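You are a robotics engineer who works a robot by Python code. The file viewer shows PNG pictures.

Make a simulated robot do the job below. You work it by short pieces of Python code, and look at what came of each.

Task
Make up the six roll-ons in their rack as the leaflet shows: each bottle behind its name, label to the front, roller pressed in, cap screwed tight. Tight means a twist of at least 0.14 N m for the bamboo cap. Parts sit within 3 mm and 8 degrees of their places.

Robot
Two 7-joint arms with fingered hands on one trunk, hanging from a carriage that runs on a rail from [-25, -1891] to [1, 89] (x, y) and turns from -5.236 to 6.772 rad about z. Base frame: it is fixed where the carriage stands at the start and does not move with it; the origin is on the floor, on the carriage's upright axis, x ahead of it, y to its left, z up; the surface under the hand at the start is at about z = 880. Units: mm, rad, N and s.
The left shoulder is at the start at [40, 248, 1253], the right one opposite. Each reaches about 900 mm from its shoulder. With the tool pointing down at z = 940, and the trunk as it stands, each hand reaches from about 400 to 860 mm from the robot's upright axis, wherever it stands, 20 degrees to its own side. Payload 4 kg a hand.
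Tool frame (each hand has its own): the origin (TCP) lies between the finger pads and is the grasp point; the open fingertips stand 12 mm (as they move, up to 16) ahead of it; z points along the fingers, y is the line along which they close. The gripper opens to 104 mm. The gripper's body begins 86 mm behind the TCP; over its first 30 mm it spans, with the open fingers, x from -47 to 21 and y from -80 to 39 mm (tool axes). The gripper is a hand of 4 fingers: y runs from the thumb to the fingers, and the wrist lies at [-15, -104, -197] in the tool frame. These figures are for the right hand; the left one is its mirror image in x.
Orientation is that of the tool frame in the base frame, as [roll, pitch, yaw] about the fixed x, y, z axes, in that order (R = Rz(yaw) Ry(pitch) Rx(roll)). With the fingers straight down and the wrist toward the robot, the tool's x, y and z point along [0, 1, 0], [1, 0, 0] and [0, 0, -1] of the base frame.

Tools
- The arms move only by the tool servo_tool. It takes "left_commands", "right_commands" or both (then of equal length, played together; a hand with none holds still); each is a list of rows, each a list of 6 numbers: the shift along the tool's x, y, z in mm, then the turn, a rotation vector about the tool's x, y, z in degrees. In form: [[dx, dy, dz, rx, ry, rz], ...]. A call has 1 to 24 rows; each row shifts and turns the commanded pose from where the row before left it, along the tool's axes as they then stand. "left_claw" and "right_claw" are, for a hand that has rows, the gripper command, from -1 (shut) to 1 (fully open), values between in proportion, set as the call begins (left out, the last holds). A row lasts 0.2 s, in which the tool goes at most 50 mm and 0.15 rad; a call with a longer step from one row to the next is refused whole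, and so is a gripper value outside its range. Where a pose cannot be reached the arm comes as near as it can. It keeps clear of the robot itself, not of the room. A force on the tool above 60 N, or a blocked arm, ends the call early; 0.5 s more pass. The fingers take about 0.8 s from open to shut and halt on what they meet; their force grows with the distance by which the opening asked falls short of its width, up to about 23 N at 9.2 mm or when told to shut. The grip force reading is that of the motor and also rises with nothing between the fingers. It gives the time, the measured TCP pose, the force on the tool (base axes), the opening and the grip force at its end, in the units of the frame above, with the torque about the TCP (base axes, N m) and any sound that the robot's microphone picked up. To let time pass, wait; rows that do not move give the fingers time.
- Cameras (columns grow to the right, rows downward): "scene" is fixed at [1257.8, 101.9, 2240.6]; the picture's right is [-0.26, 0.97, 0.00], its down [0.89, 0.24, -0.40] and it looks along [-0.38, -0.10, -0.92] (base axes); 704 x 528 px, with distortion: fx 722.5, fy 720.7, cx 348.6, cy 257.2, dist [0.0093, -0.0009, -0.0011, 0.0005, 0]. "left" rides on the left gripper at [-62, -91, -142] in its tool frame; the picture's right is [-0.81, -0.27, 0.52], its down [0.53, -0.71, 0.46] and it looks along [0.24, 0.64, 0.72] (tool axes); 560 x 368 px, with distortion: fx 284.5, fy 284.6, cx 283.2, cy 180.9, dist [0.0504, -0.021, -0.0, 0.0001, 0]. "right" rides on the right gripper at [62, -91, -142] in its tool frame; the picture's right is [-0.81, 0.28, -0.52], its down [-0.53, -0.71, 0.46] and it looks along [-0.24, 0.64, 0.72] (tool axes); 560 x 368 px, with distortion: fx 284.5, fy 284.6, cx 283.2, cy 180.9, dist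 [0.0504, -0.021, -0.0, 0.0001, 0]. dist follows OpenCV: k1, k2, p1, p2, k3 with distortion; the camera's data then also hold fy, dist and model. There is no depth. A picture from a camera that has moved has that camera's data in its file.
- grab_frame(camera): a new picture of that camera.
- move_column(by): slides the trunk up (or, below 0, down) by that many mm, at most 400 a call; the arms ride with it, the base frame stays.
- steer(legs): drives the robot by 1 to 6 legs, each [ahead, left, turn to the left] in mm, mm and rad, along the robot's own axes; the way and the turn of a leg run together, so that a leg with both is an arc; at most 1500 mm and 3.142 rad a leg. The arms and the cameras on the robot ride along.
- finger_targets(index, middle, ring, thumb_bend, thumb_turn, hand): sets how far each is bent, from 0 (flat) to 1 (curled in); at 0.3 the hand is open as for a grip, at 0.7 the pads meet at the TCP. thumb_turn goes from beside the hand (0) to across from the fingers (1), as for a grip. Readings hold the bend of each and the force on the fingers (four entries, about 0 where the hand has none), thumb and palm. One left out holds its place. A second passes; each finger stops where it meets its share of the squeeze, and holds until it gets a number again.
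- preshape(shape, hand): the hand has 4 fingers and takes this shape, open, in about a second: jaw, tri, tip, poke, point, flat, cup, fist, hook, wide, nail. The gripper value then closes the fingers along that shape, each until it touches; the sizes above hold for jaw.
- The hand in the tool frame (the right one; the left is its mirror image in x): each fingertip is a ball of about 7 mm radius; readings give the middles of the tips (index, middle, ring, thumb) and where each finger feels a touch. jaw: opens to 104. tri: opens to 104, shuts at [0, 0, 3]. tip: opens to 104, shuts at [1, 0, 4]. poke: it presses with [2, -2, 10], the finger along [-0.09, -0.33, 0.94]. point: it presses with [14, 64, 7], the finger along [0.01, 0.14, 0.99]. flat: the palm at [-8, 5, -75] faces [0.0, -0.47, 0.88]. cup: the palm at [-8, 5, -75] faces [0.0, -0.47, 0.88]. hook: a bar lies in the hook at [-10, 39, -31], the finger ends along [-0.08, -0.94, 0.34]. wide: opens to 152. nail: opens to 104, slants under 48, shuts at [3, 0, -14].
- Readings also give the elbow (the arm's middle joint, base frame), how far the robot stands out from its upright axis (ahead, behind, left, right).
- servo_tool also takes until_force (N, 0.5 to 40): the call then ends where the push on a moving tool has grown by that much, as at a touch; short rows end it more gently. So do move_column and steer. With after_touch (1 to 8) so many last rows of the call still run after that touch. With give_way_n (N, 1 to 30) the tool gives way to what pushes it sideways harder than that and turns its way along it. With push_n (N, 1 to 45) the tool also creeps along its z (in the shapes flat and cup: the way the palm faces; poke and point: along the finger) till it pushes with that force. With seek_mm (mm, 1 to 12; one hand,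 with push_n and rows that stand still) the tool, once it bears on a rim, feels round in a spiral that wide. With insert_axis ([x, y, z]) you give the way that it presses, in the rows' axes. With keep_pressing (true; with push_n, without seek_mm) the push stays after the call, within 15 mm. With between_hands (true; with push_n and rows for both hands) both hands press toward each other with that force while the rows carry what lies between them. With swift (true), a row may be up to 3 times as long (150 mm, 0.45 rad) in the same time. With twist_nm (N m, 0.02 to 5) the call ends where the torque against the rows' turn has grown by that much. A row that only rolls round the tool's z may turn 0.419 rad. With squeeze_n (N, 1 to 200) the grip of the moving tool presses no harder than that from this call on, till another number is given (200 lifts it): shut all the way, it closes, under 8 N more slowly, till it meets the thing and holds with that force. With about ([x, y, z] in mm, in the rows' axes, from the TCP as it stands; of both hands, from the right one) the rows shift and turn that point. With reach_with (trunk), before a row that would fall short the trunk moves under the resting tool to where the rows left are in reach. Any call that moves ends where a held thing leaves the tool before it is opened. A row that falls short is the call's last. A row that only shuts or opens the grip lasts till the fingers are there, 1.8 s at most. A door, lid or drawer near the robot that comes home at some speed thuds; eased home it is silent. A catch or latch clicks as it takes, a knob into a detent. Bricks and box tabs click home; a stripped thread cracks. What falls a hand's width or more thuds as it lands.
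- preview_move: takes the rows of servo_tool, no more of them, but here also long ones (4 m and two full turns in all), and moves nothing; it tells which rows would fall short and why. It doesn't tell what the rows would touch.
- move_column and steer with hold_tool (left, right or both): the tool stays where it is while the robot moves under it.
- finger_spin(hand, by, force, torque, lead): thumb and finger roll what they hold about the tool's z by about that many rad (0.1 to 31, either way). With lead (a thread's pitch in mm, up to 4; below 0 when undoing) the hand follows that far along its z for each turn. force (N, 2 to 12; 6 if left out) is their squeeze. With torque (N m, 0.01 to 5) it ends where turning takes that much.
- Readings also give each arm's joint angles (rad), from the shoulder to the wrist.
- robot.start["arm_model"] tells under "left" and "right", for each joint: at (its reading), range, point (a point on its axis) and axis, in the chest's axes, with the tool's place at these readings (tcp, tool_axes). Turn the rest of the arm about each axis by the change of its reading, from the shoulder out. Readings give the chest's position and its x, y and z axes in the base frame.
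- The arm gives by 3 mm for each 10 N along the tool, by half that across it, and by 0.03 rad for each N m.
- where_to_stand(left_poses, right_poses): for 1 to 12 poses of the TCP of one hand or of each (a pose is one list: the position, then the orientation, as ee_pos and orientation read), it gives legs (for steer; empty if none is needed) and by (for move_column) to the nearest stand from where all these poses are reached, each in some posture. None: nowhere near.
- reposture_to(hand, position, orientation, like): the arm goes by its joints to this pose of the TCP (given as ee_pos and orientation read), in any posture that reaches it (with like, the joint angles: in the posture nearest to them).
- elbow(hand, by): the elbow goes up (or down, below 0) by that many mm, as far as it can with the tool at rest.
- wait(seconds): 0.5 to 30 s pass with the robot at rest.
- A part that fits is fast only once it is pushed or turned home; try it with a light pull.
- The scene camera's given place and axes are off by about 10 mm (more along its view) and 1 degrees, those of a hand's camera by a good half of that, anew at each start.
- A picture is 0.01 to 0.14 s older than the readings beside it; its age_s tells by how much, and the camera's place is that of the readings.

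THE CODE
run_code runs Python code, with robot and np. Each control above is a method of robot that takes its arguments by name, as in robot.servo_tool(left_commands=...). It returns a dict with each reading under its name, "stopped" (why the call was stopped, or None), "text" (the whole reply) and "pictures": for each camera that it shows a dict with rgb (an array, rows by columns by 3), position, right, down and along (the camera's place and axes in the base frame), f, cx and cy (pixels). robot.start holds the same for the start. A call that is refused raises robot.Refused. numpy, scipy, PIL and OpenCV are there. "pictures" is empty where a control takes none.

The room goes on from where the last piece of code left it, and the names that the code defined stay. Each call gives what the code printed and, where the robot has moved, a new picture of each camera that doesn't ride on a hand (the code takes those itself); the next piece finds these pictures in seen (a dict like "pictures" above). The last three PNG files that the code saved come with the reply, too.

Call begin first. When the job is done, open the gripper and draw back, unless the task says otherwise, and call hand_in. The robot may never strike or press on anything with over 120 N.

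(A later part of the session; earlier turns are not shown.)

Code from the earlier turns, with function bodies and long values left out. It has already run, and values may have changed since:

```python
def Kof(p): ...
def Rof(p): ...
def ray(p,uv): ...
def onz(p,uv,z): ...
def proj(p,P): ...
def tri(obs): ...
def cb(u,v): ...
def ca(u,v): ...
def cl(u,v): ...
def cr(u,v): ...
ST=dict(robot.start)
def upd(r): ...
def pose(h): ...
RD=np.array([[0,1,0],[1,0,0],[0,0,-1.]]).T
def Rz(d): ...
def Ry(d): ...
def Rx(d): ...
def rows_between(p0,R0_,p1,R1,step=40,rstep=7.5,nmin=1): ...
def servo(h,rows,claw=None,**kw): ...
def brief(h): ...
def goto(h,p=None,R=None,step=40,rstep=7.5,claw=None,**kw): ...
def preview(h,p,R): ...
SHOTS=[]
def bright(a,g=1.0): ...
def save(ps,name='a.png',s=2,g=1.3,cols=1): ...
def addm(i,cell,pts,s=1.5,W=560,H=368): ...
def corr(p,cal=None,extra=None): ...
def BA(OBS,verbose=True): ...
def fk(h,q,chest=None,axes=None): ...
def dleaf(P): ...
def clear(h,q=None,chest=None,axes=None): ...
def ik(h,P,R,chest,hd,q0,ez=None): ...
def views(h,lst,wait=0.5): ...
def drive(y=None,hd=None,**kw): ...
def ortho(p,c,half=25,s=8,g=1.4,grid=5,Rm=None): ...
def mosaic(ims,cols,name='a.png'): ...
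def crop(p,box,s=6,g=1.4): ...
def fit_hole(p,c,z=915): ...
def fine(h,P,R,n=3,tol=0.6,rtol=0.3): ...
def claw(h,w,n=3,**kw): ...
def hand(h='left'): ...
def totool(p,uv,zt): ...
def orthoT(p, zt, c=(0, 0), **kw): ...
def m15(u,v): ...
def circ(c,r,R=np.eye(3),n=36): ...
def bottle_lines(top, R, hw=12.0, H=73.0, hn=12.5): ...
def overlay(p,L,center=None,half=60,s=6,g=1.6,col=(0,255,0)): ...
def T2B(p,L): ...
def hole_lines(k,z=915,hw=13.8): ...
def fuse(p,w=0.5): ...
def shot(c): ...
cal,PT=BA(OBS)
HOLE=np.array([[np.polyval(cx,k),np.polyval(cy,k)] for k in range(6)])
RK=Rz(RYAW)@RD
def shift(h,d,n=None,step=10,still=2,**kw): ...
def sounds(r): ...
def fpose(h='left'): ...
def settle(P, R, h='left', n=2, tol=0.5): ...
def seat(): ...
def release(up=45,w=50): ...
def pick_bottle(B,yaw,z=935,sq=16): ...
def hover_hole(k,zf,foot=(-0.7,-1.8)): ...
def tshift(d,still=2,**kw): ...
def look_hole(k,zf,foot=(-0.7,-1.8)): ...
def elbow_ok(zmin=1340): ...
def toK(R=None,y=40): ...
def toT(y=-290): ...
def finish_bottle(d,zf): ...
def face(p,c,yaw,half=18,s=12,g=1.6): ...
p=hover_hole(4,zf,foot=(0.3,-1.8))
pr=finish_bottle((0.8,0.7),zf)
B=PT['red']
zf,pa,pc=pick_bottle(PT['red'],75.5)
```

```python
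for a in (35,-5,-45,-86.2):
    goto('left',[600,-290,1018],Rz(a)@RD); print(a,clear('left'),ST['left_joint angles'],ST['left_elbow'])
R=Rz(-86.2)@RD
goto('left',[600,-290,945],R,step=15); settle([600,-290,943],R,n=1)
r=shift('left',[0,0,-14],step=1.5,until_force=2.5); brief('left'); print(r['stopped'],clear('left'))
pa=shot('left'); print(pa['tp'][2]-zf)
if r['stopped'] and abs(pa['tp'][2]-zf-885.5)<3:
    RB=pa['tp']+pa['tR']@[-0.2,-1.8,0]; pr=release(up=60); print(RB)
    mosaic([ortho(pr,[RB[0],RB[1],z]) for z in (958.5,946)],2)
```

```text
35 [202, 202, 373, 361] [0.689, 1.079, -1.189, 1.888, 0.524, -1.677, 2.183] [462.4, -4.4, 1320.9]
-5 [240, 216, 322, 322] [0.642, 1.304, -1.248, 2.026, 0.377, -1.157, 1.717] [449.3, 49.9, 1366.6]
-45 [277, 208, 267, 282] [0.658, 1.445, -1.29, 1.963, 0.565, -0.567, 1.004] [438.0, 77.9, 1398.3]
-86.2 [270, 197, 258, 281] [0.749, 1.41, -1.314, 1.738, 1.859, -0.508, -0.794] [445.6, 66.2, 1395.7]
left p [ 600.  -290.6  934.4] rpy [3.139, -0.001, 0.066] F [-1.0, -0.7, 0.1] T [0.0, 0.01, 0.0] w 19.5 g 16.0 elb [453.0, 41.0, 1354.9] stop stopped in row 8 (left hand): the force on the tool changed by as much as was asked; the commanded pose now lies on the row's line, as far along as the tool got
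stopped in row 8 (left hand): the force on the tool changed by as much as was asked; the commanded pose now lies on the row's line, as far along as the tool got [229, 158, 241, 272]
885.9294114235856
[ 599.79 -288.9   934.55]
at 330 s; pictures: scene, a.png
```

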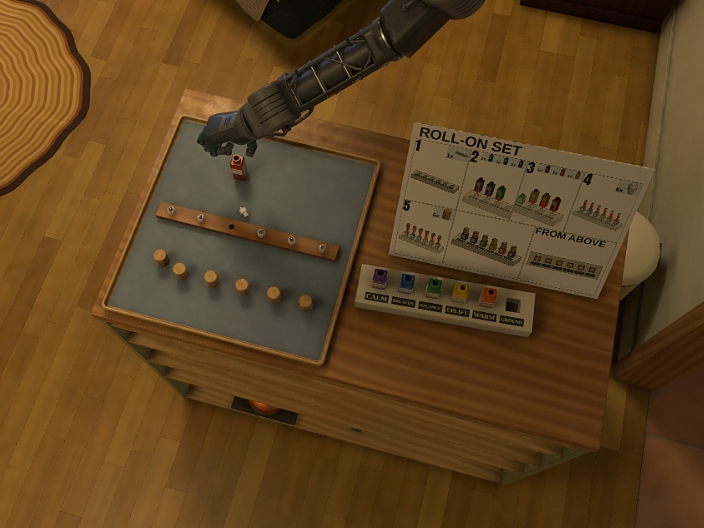

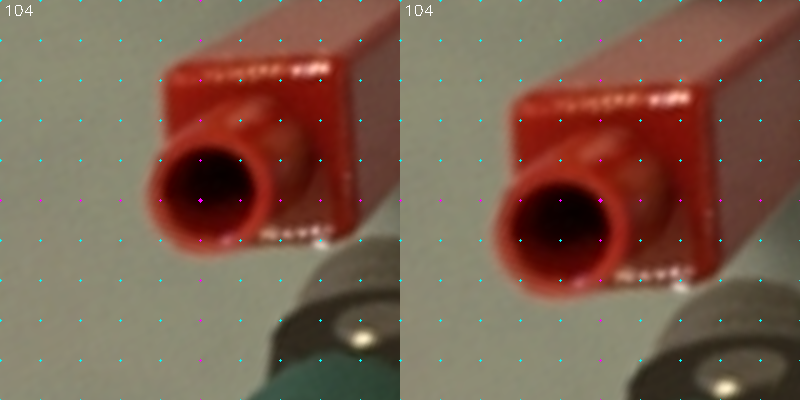

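```python
goto('left',[600,-288,1020],Rz(-86)@RD); goto('left',[600,-288,1020],Rz(3.5)@RD)
zf,pa,pc=pick_bottle([598.8,-287.7],3.5)
toK(); p=hover_hole(5,zf,foot=(-0.3,-1.8)); print(ST['left_joint angles'],ST['left_elbow'])
```

```text
w 20.1 g 15.9 ff [7.4, 7.4, 0.0, 0.0, 14.6, 0.1] tips [[-7.2, 16.1, 4.2], [9.1, 15.9, 3.7], [25.4, -5.6, -65.7], [0.7, -18.9, 3.2]]
w 18.8 g 16.3 ff [7.0, 8.2, 0.0, 0.1, 15.2, 0.1] tips [[-8.5, 16.3, 3.9], [8.3, 16.0, 4.2], [25.1, -3.4, -66.0], [0.7, -18.9, 3.2]]
foot z in tool 49.89611585089324 [234, 217, 331, 331]
drive [2.7, 33.6, -0.724] [0.9, 37.3, 1449.5] None
[251, 181, 180, 181]
[-0.55 -0.85 -1.06] [295, 99, 108, 114]
[0.553, 1.548, -1.37, 1.435, 0.637, -0.422, 1.534] [426.6, 420.8, 1421.3]
at 354 s; pictures: scene, b.png, a.png
```

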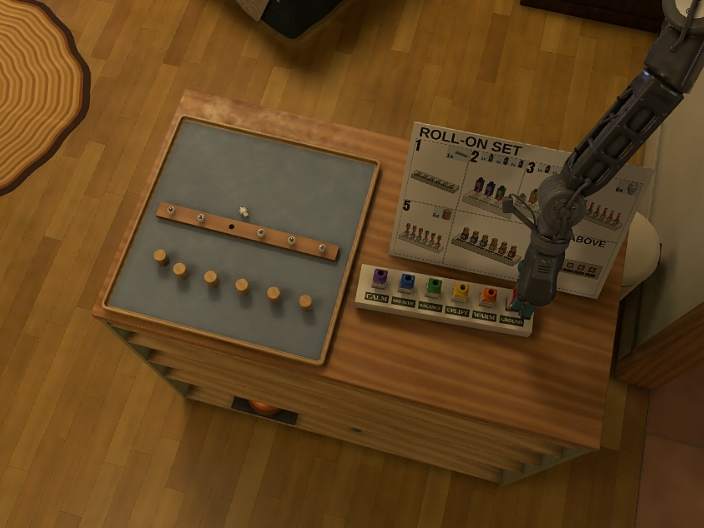

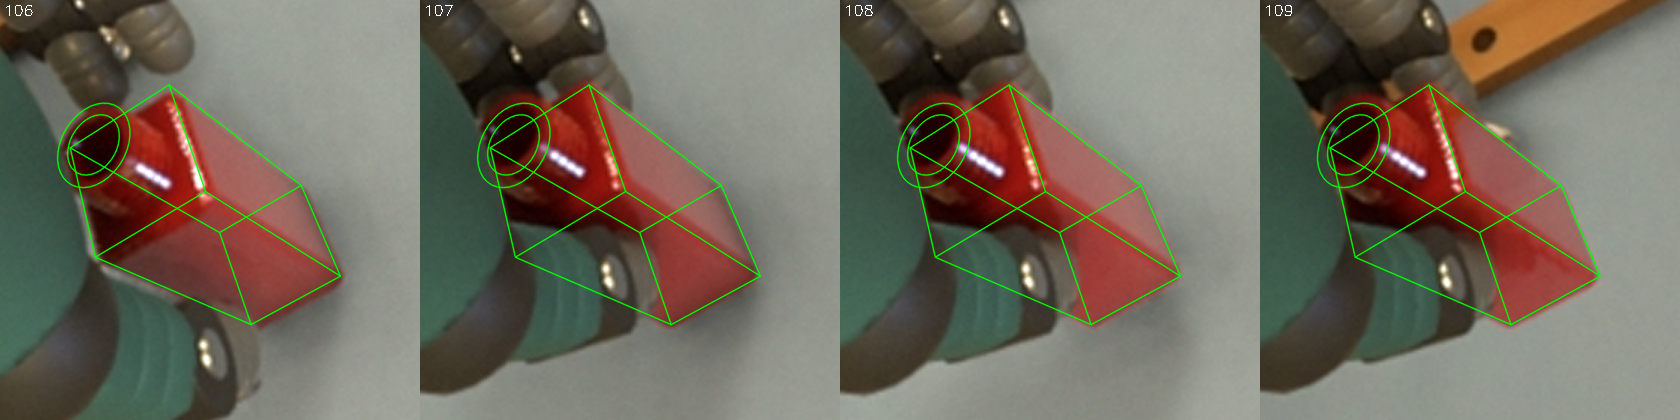

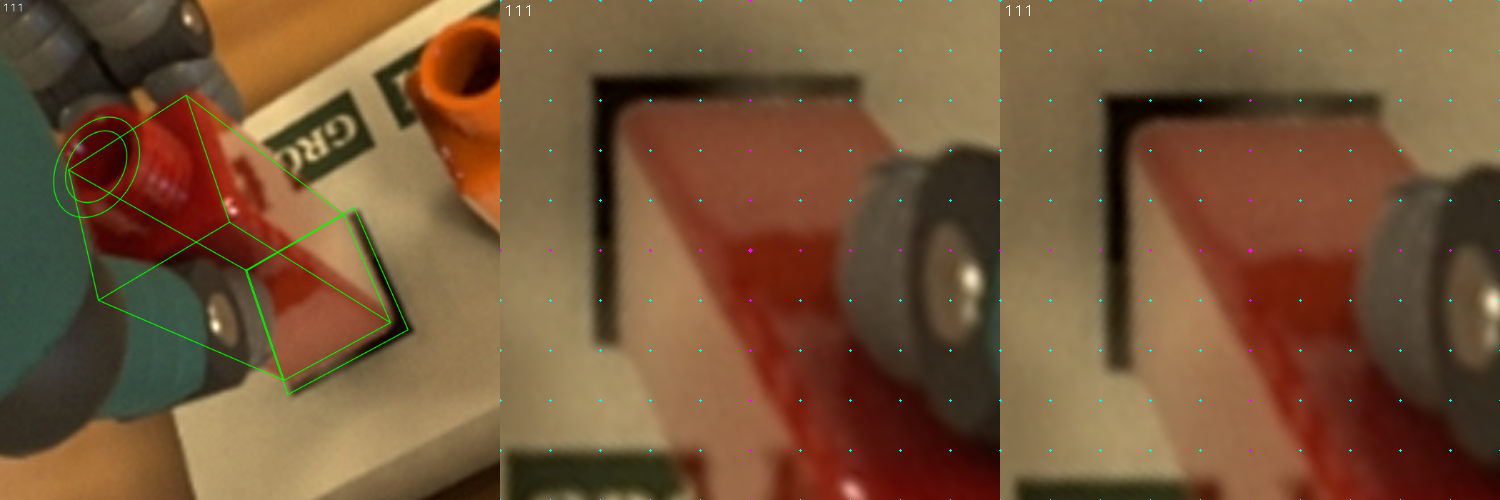

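```python
pr=finish_bottle((0.3,0.5),zf)
out=views('left',[([790,350,1010],RK),([800,280,1010],RK),([800,210,1010],RK),([805,140,1010],RK)])
save(out,cols=2,s=1.5)
ims=[]
for k in range(6):
    for p in out: ims.append(ortho(p,[*HOLE[k],965.5],half=14,s=10))
mosaic([ims[k*4+j] for j in range(4) for k in range(6)],6,'b.png')
```

```text
left p [755.5 313.  942.1] rpy [-3.136, -0.005, 1.639] F [-0.7, -0.5, 0.9] T [-0.03, -0.03, 0.0] w 18.8 g 16.0 elb [431.9, 411.7, 1400.0] stop stopped in row 16 (left hand): the force on the tool changed by as much as was asked; the commanded pose now lies on the row's line, as far along as the tool got
stopped in row 16 (left hand): the force on the tool changed by as much as was asked; the commanded pose now lies on the row's line, as far along as the tool got [274, 82, 94, 100]
foot z 892.5327604124566
114 [ 789.5  349.3 1010.7] [ 0.55  1.6  -1.31  1.33  0.99 -0.34  1.16] [310, 141, 155, 162]
115 [ 800.6  280.4 1009.4] [ 0.61  1.5  -1.24  1.36  0.88 -0.53  1.22] [283, 144, 165, 171]
116 [ 799.2  208.9 1009.7] [ 0.65  1.4  -1.19  1.4   0.77 -0.69  1.29] [259, 141, 163, 169]
117 [ 806.7  140.1 1011.8] [ 0.71  1.26 -1.15  1.38  0.7  -0.82  1.3 ] [229, 138, 167, 173]
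at 368 s; pictures: scene, a.png, b.png
```

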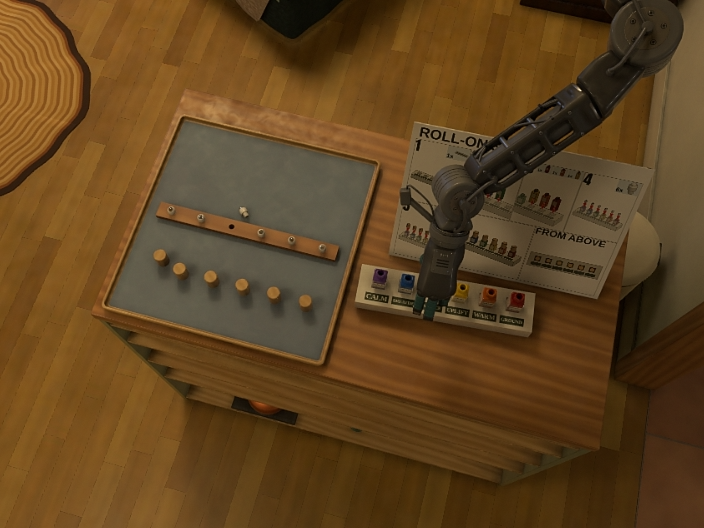

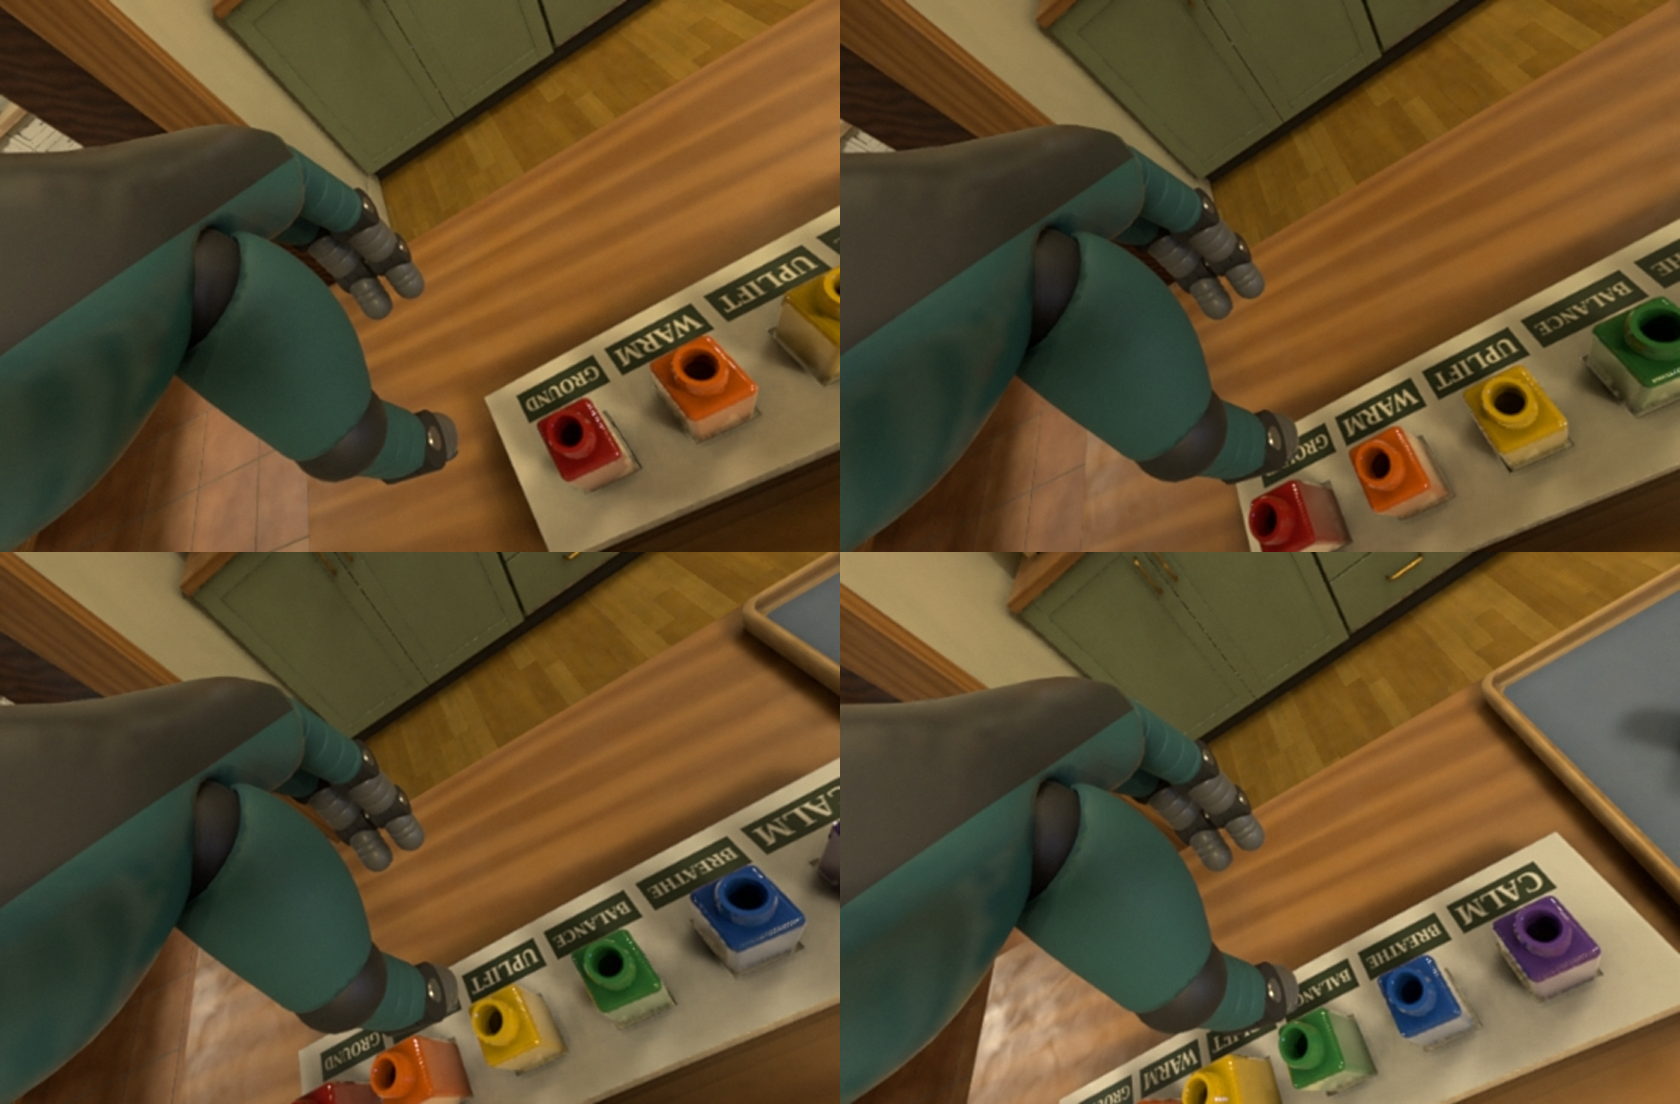

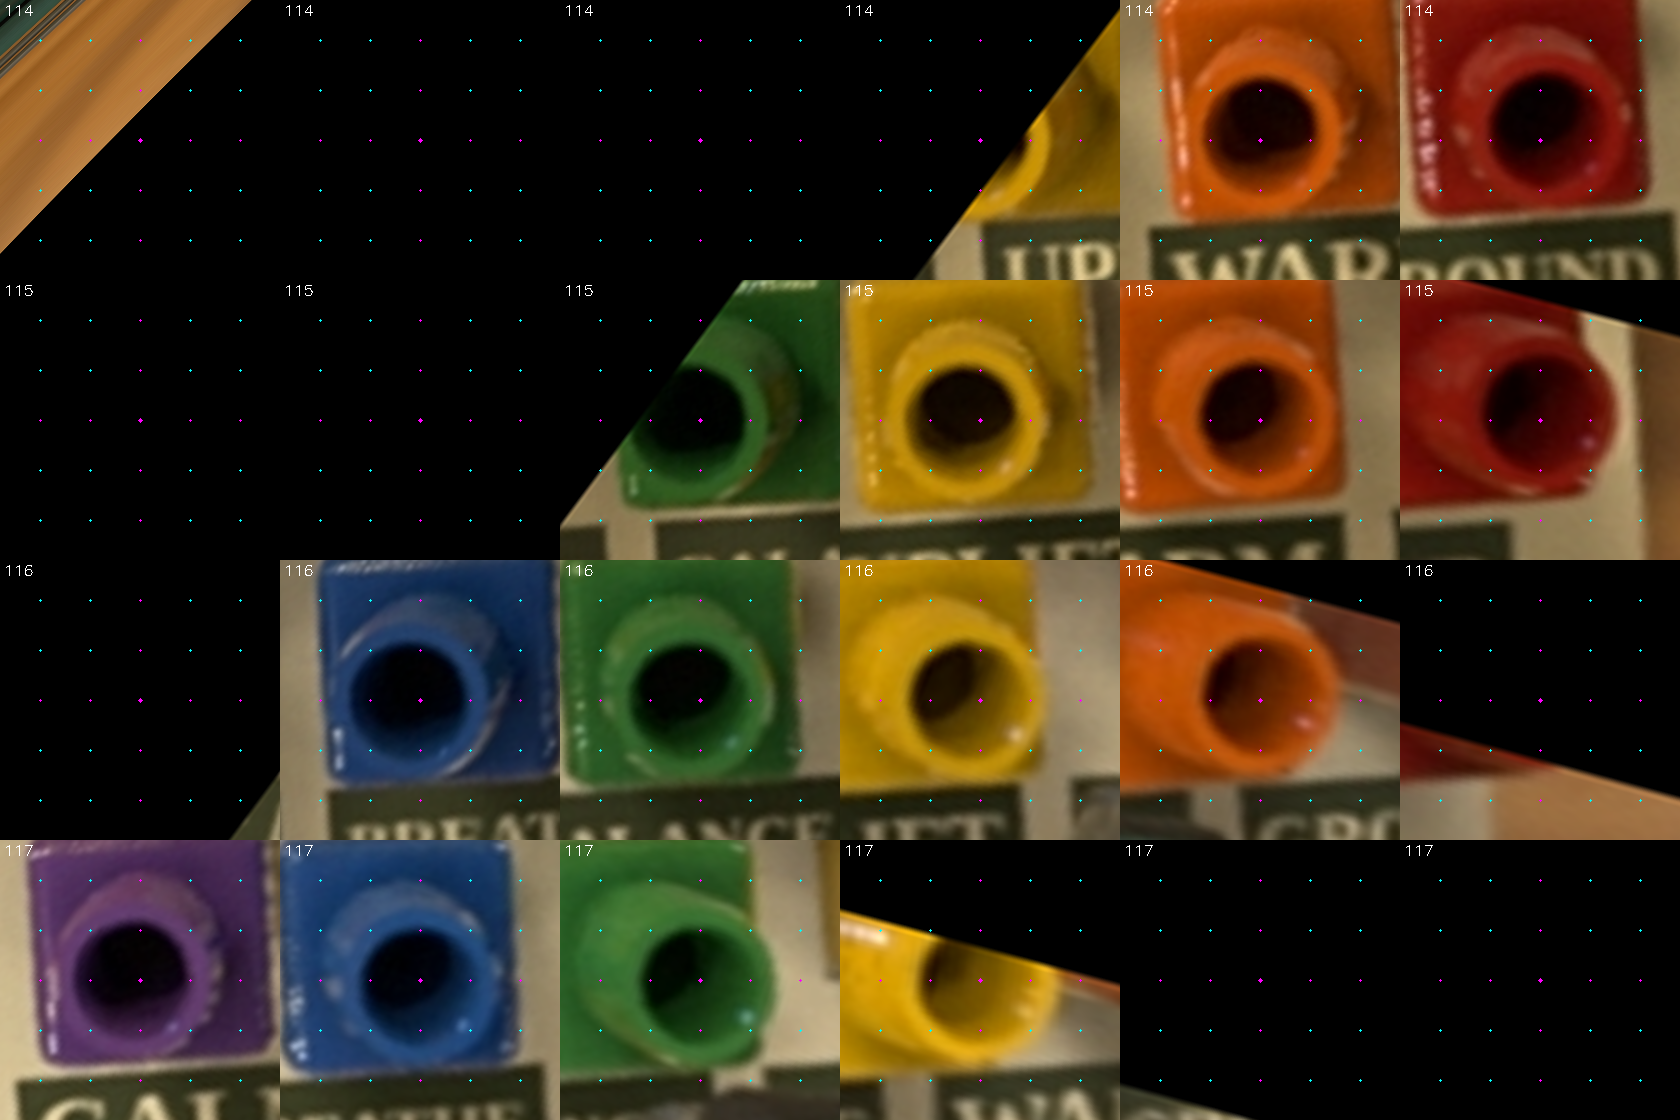

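```python
toT()
out=views('left',[([770,-50,990],RD),([770,-150,990],RD),([750,-210,970],RD),([770,-290,990],RD)])
save(out,cols=2,s=1.5)
RO=np.array([[721.4+ (k-2)*0.72,-267.5+(k-2)*63.8] for k in range(6)])
ims=[ortho(p,[*RO[k],908],half=14,s=10) for p in out for k in range(6)]
mosaic(ims,6,'b.png')
LY=onz(corr(SHOTS[26]),m15(784,1016),893); print(LY)
mosaic([ortho(p,LY,half=20,s=10) for p in (SHOTS[26],SHOTS[27],SHOTS[31],out[1],out[2],SHOTS[25],SHOTS[28],SHOTS[32])],4,'c.png')
```

```text
drive [-7.3, -283.8, -0.718] [-4.2, -285.3, 1451.4] None
118 [770.3 -51.3 990.5] [ 0.56  1.51 -1.26  1.43  0.76 -0.48  1.32] [293, 130, 154, 159]
119 [ 770.2 -150.4  988.3] [ 0.63  1.35 -1.19  1.46  0.65 -0.7   1.36] [253, 162, 226, 230]
120 [ 749.5 -208.5  972.5] [ 0.67  1.24 -1.23  1.48  0.55 -0.81  1.46] [229, 173, 266, 269]
121 [ 768.3 -291.1  990.3] [ 0.78  1.05 -1.19  1.36  0.57 -0.94  1.37] [209, 199, 351, 353]
[ 680.79 -254.62  893.  ]
at 378 s; pictures: scene, a.png, b.png, c.png
```

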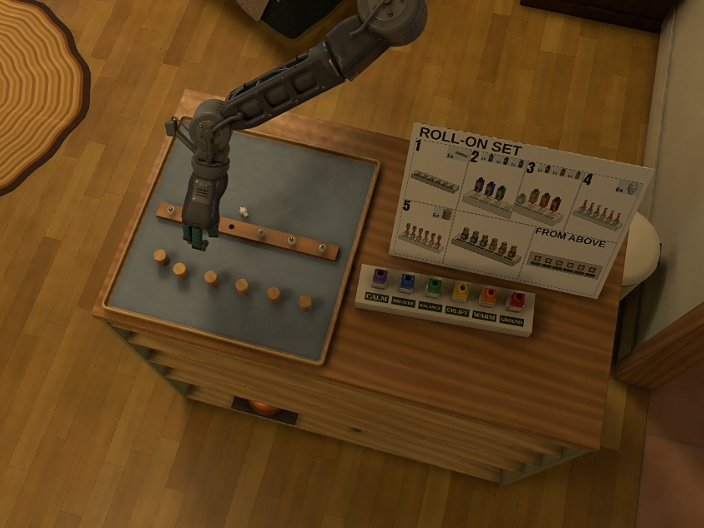

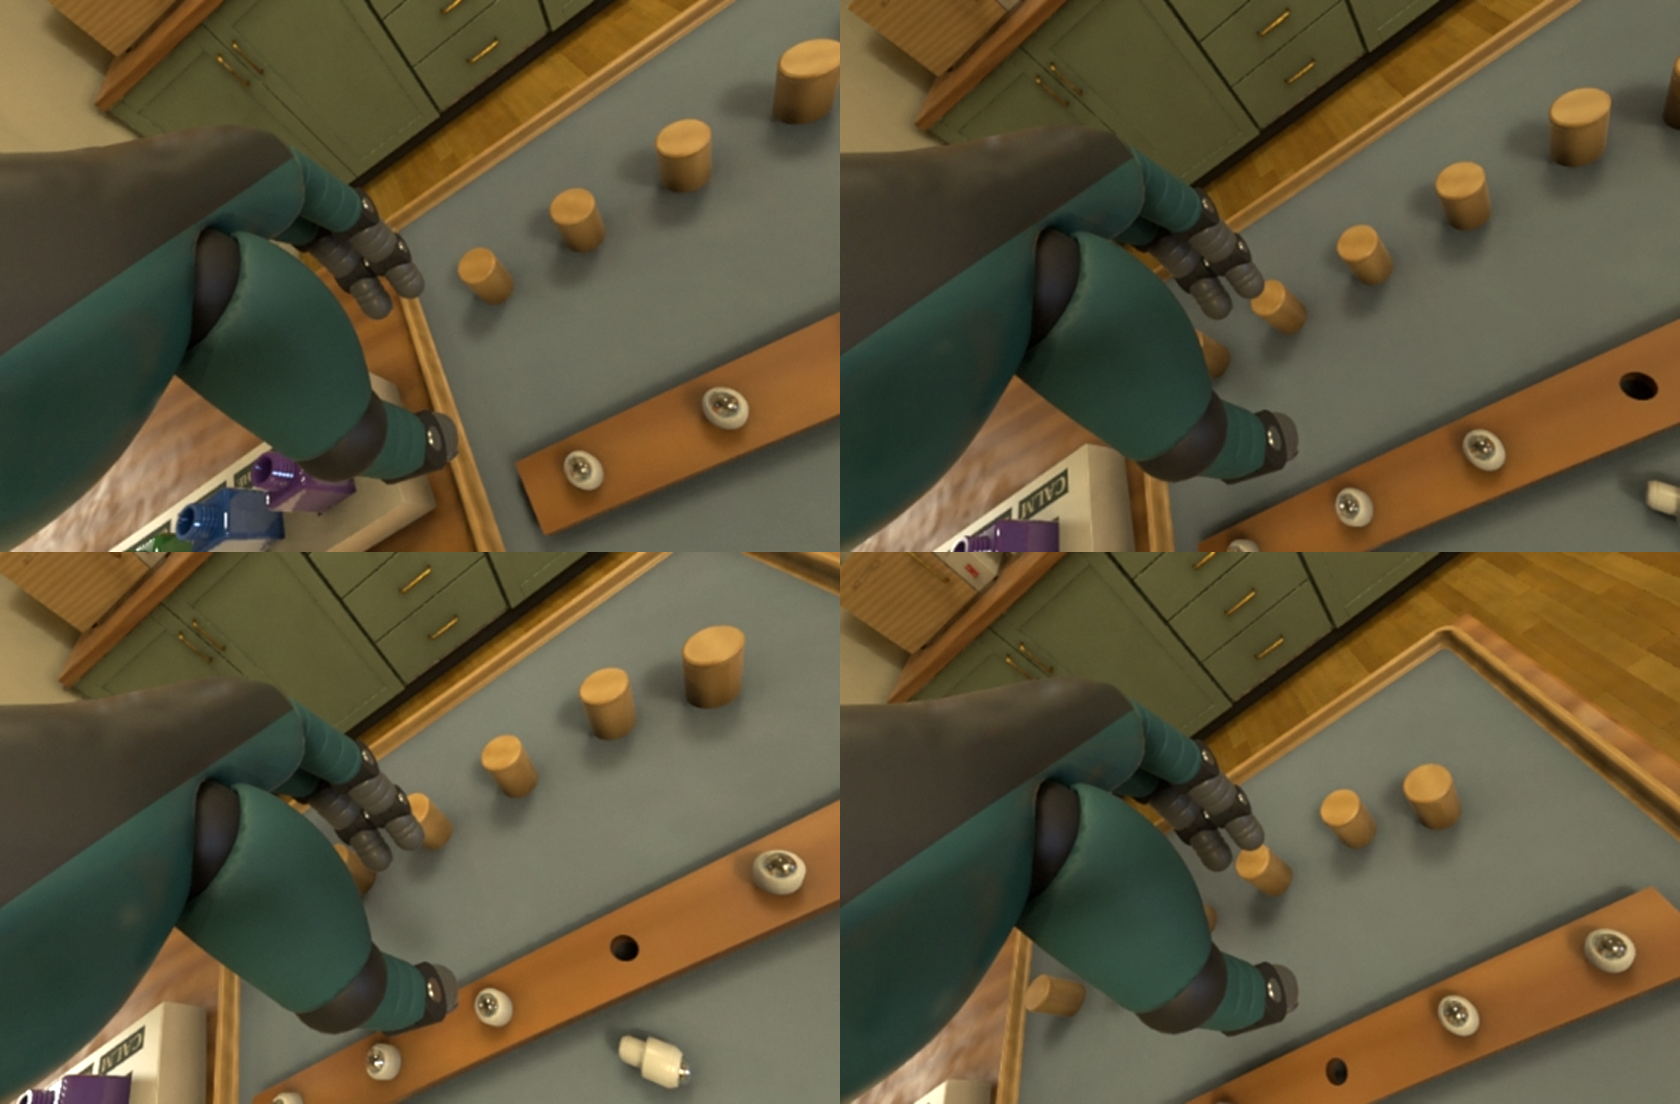

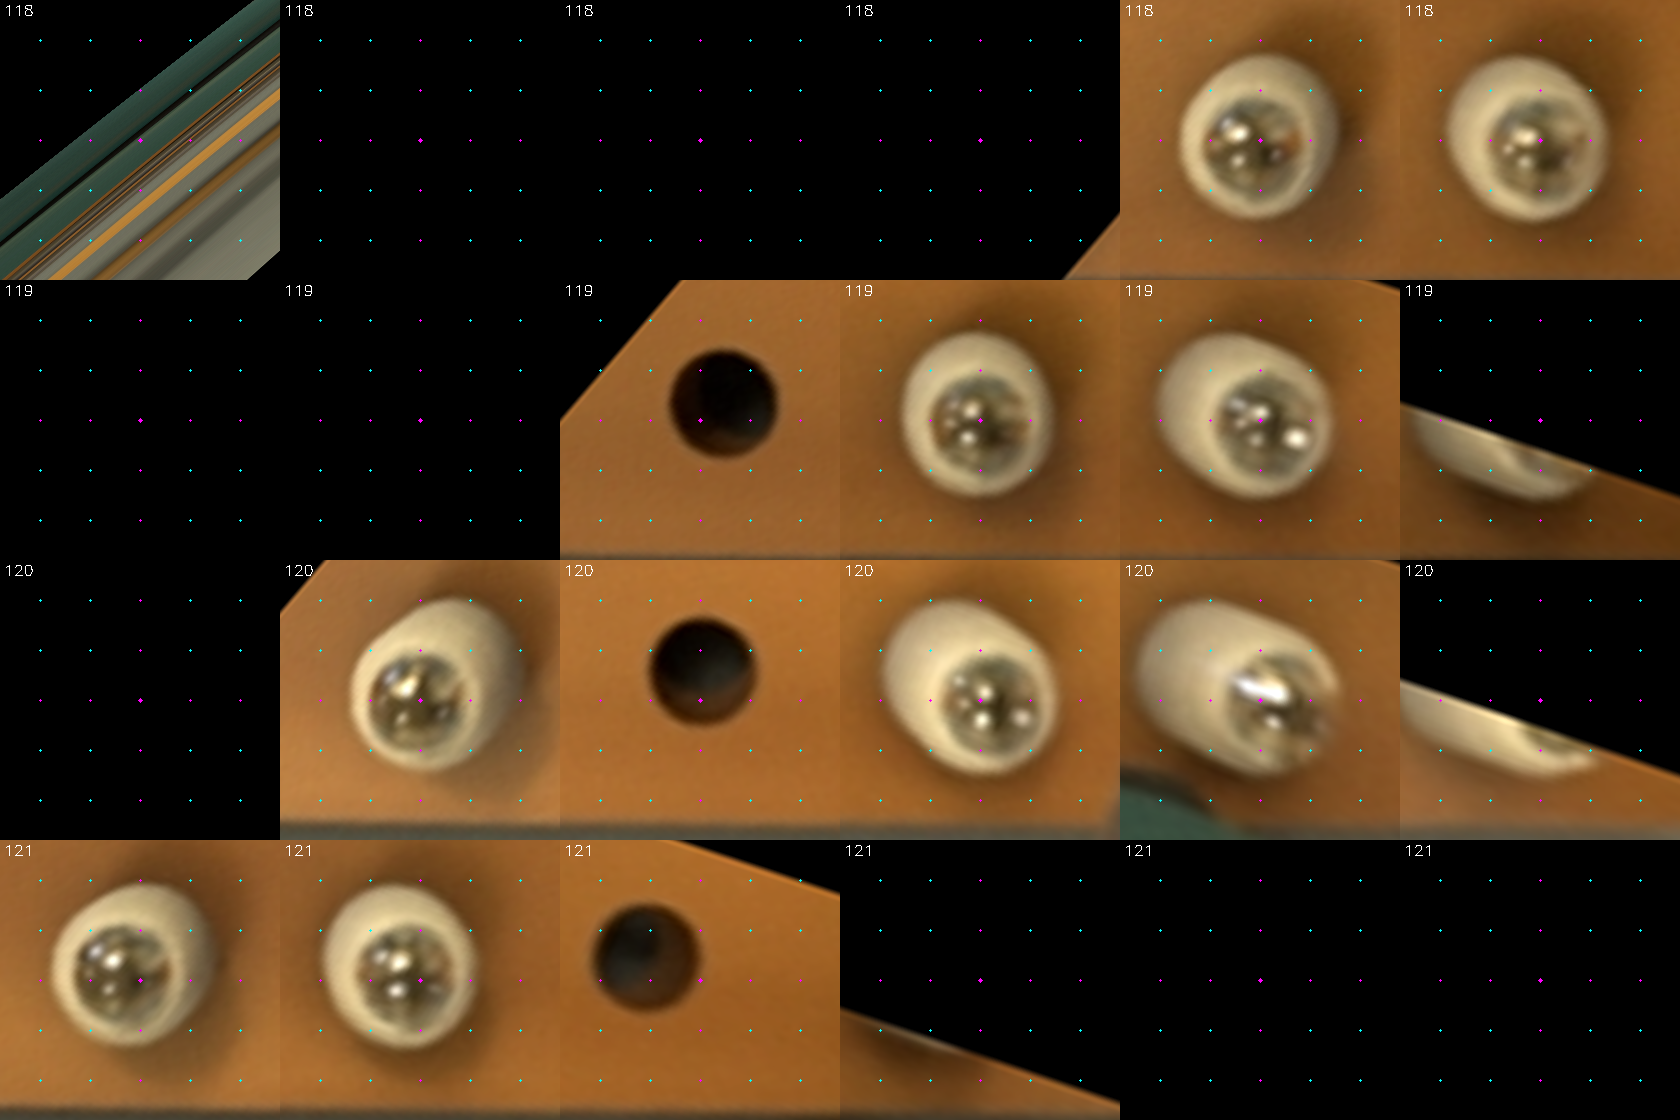

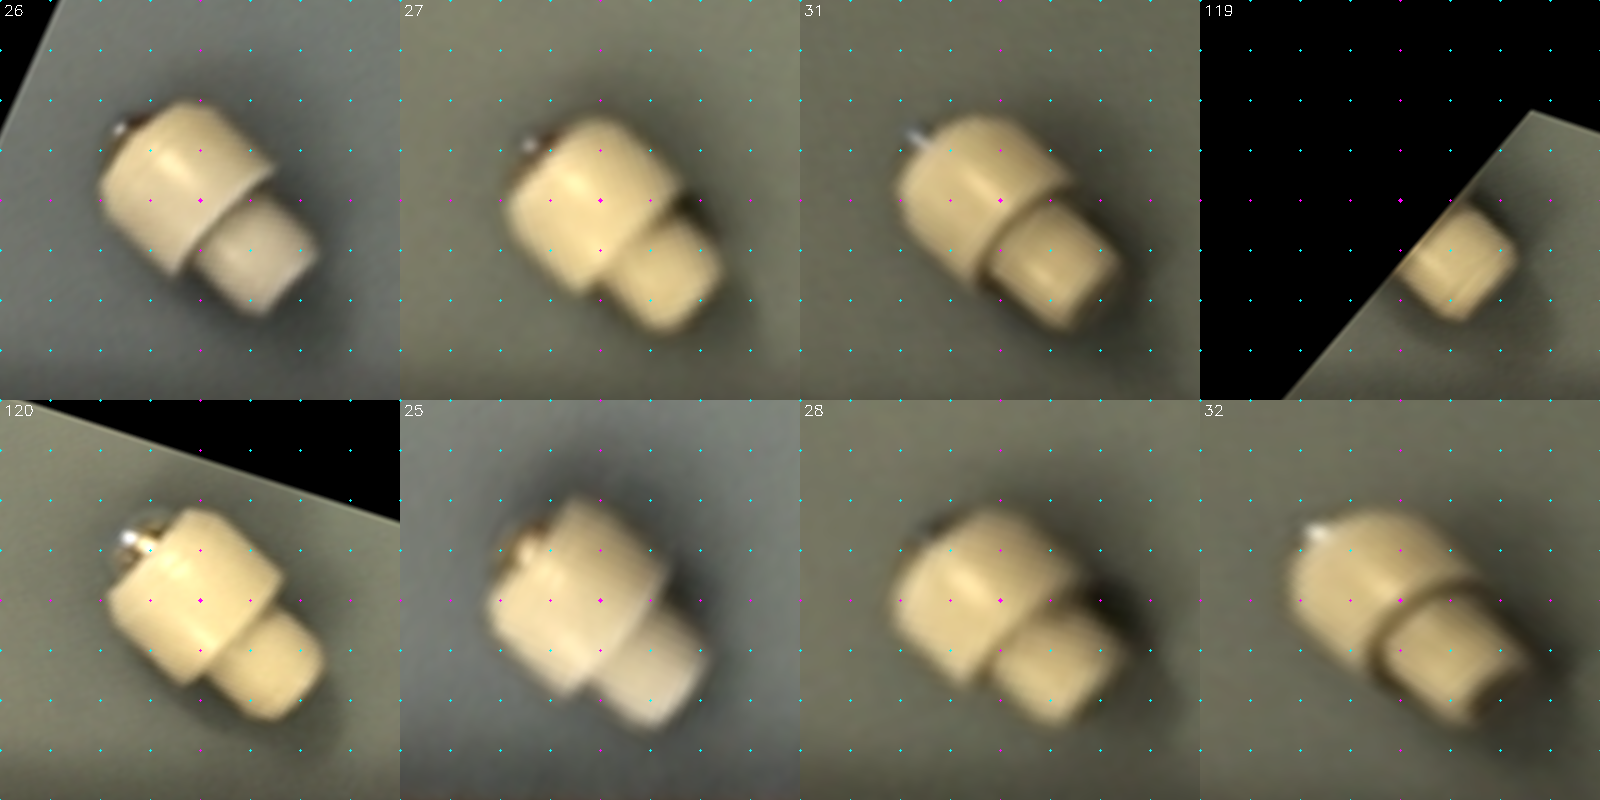

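```python
RO=RO+np.array([[-.8,-1.2],[-.3,-.8],[0,0],[.3,0],[.6,0],[.7,-.2]])
def sil(p,c0,c1,r0,r1):
    # outline lines of a cone frustum
    c0=np.array(c0,float);c1=np.array(c1,float); a=(c1-c0)/np.linalg.norm(c1-c0); v=corr(p)['position']-c0; n=np.cross(a,v); n/=np.linalg.norm(n)
    R=np.array([n,np.cross(a,n),a]).T
    return [circ(c0,r0,R),circ(c1,r1,R),np.array([c0+n*r0,c1+n*r1]),np.array([c0-n*r0,c1-n*r1])]
def roller_lines(p,base,ax=(0,0,1)):
    b=np.array(base,float);a=np.array(ax,float)
    return sil(p,b,b+9.5*a,7.25,7.25)+sil(p,b+9.5*a,b+12*a,7.25,5.8)[1:]+sil(p,b-10*a,b,4.9,4.9)
def mouth_lines(c,z=966): return [circ([c[0],c[1],z],5.75),circ([c[0],c[1],z],7.9)]
claw('left',36)
k=5; R=RD; P=np.array([*RO[k],909])-R@[-0.4,0.3,0]
goto('left',[P[0],P[1],990],R); goto('left',[P[0],P[1],930],R,step=15); p0=settle([P[0],P[1],930],R,n=1)
r=shift('left',[0,0,P[2]-p0['tp'][2]],step=2,until_force=2.5); brief('left'); print(clear('left')); p1=shot('left'); print(p1['tp']-P); hand()
mosaic([overlay(x,roller_lines(x,[*RO[k],897]),center=[*RO[k],905],half=45,s=8) for x in (p0,p1)],2)
```

```text
left p [723.8 -76.6 908.5] rpy [3.139, 0.001, 1.572] F [-0.3, -0.1, -0.1] T [0.02, 0.03, 0.01] w 36.3 g 0.0 elb [433.2, 77.3, 1370.9] stop None
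[254, 86, 123, 126]
[-0.37 -0.69 -0.38]
w 36.3 g 0.0 ff [0.1, 0.0, 0.0, 0.0, 0.1, 0.1] tips [[-7.8, 25.2, 4.4], [8.4, 24.8, 3.6], [24.6, -7.4, -54.7], [0.3, -25.4, 2.7]]
at 387 s; pictures: scene, a.png
```

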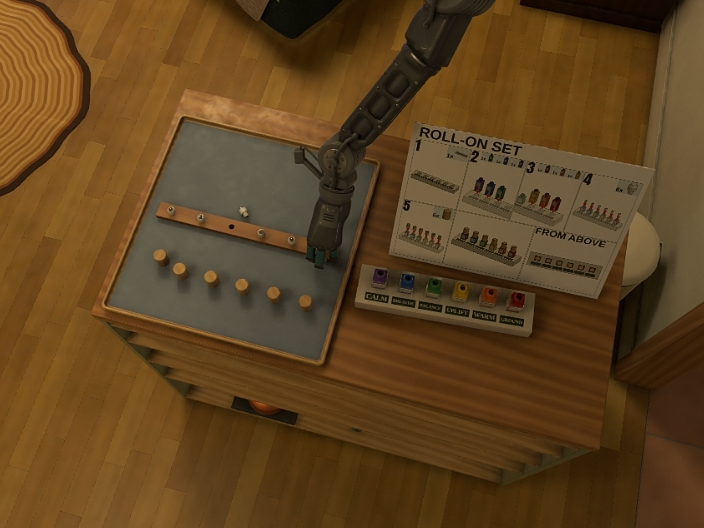

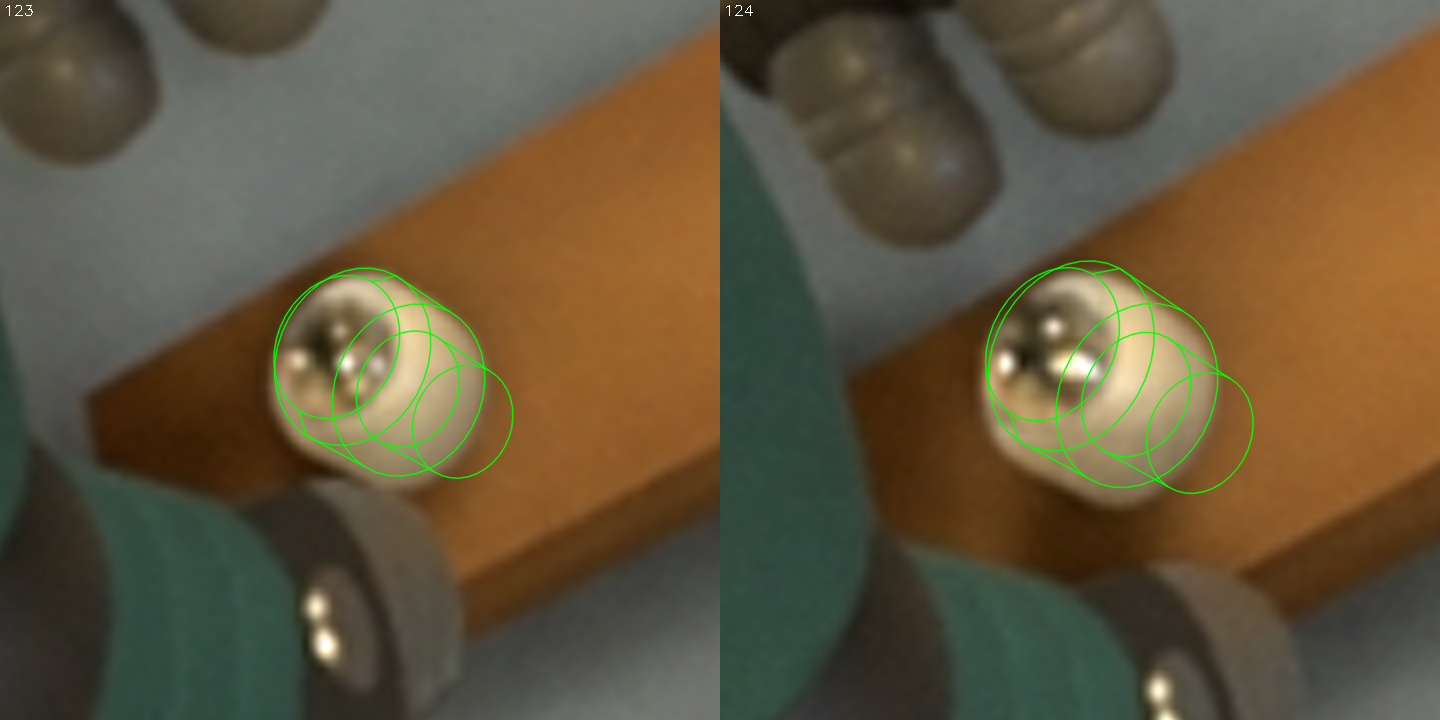

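```python
r=claw('left',0,n=6,squeeze_n=12); hand(); brief('left'); p2=shot('left')
r=shift('left',[0,0,16],step=2); brief('left'); hand(); print(sounds(r)); p3=shot('left')
r=shift('left',[0,0,50],step=12); p4=shot('left'); hand()
zb=p2['tp'][2]-897; print(zb)
def rollT(p,b,ax=(0,0,-1)): return roller_lines(p,p['tp']+p['tR']@np.array(b,float),p['tR']@np.array(ax,float))
mosaic([overlay(x,rollT(x,[0,0,zb]),center=x['tp']+x['tR']@[0,0,8],half=40,s=7) for x in (p2,p3,p4)],3)
```

```text
w 10.7 g 11.1 ff [3.1, 6.4, 0.1, 0.0, 11.3, 0.1] tips [[-8.5, 10.0, 3.3], [8.8, 10.0, 3.2], [24.7, -5.4, -64.6], [-1.3, -11.3, 2.5]]
left p [723.7 -76.5 908.4] rpy [3.141, 0.001, 1.572] F [-1.5, 0.3, 1.0] T [0.03, 0.04, 0.01] w 10.7 g 11.1 elb [432.7, 75.0, 1371.8] stop None
left p [723.3 -76.6 925.6] rpy [3.139, 0.001, 1.572] F [0.5, -0.3, -0.2] T [0.02, -0.03, -0.03] w 10.7 g 12.0 elb [430.8, 84.1, 1384.1] stop None
w 10.7 g 12.0 ff [3.4, 6.6, 0.0, 0.0, 9.5, 0.0] tips [[-8.5, 10.0, 3.3], [8.8, 10.0, 3.2], [24.7, -5.4, -64.6], [-1.3, -11.3, 2.5]]
["left joints allow a turn about the tool's z of: [0.349, -2.269]"]
w 10.7 g 12.3 ff [3.5, 6.6, 0.0, 0.1, 9.6, 0.1] tips [[-8.5, 10.0, 3.3], [8.8, 10.0, 3.2], [24.7, -5.4, -64.6], [-1.3, -11.3, 2.5]]
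11.496099995207487
at 393 s; pictures: scene, a.png
```

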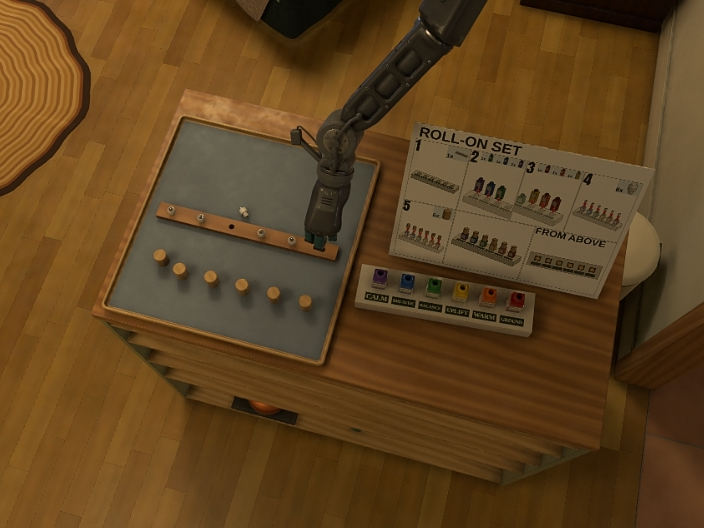

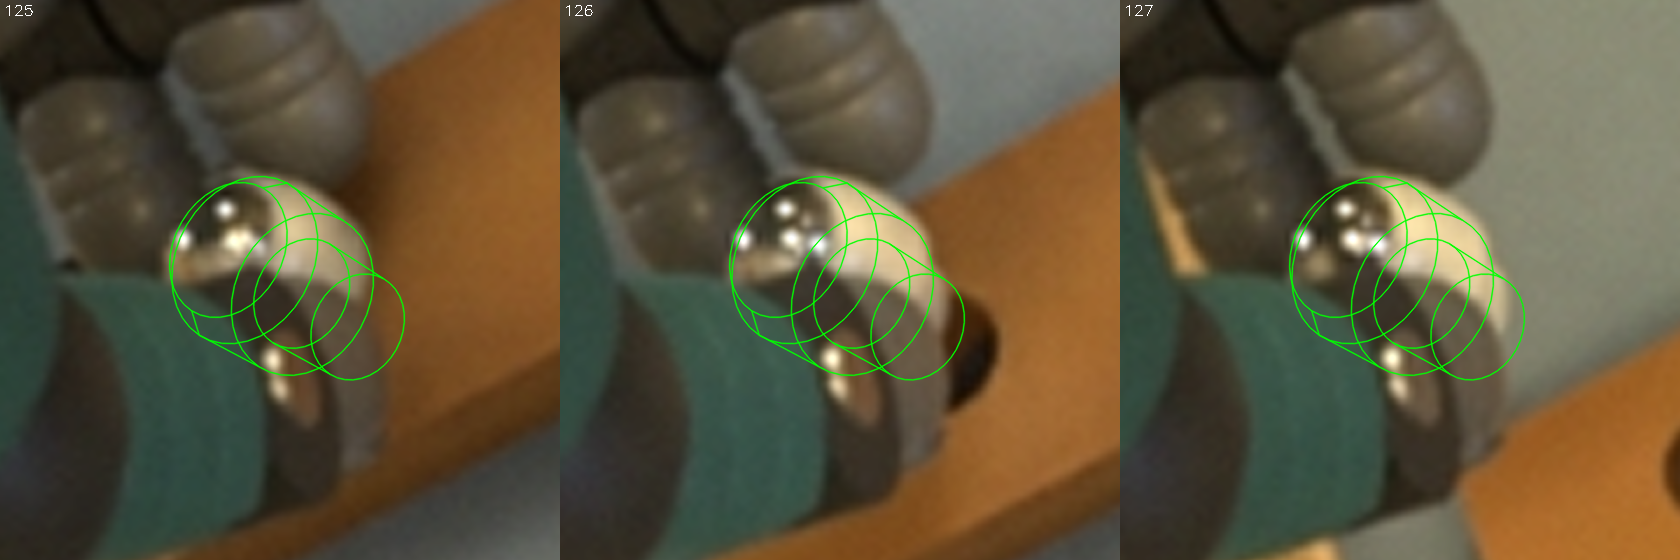

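```python
MO=HOLE+np.array([[0,-.7],[.1,-.5],[-.1,-.3],[0,-.8],[-.4,.1],[-1.1,.4]]); ZM=966.0
toK()
def hover_mouth(k,off,z):
    P=np.array([*MO[k],z])-RK@[off[0],off[1],0]
    p0,_=pose('left')
    if np.linalg.norm(p0[:2]-P[:2])>10: goto('left',[P[0],P[1],1060],RK,step=30)
    goto('left',P+[0,0,6],RK,step=15); upd(robot.wait(seconds=0.5)); p=settle(P,RK,n=1); print(p['tp']-P,clear('left')); return p
p=hover_mouth(0,(0.6,0.4),1008)
mosaic([overlay(p,rollT(p,[0.3,0.5,zb])+mouth_lines(MO[0]),center=p['tp']+p['tR']@[0,0,20],half=50,s=6),orthoT(p,p['tp'][2]-ZM,half=15,s=20)],2)
```

```text
drive [-2.2, 33.9, -0.722] [1.3, 35.8, 1452.8] None
[244, 180, 181, 181]
[ 1.26 -0.29  0.34] [198, 117, 136, 142]
at 403 s; pictures: scene, a.png
```

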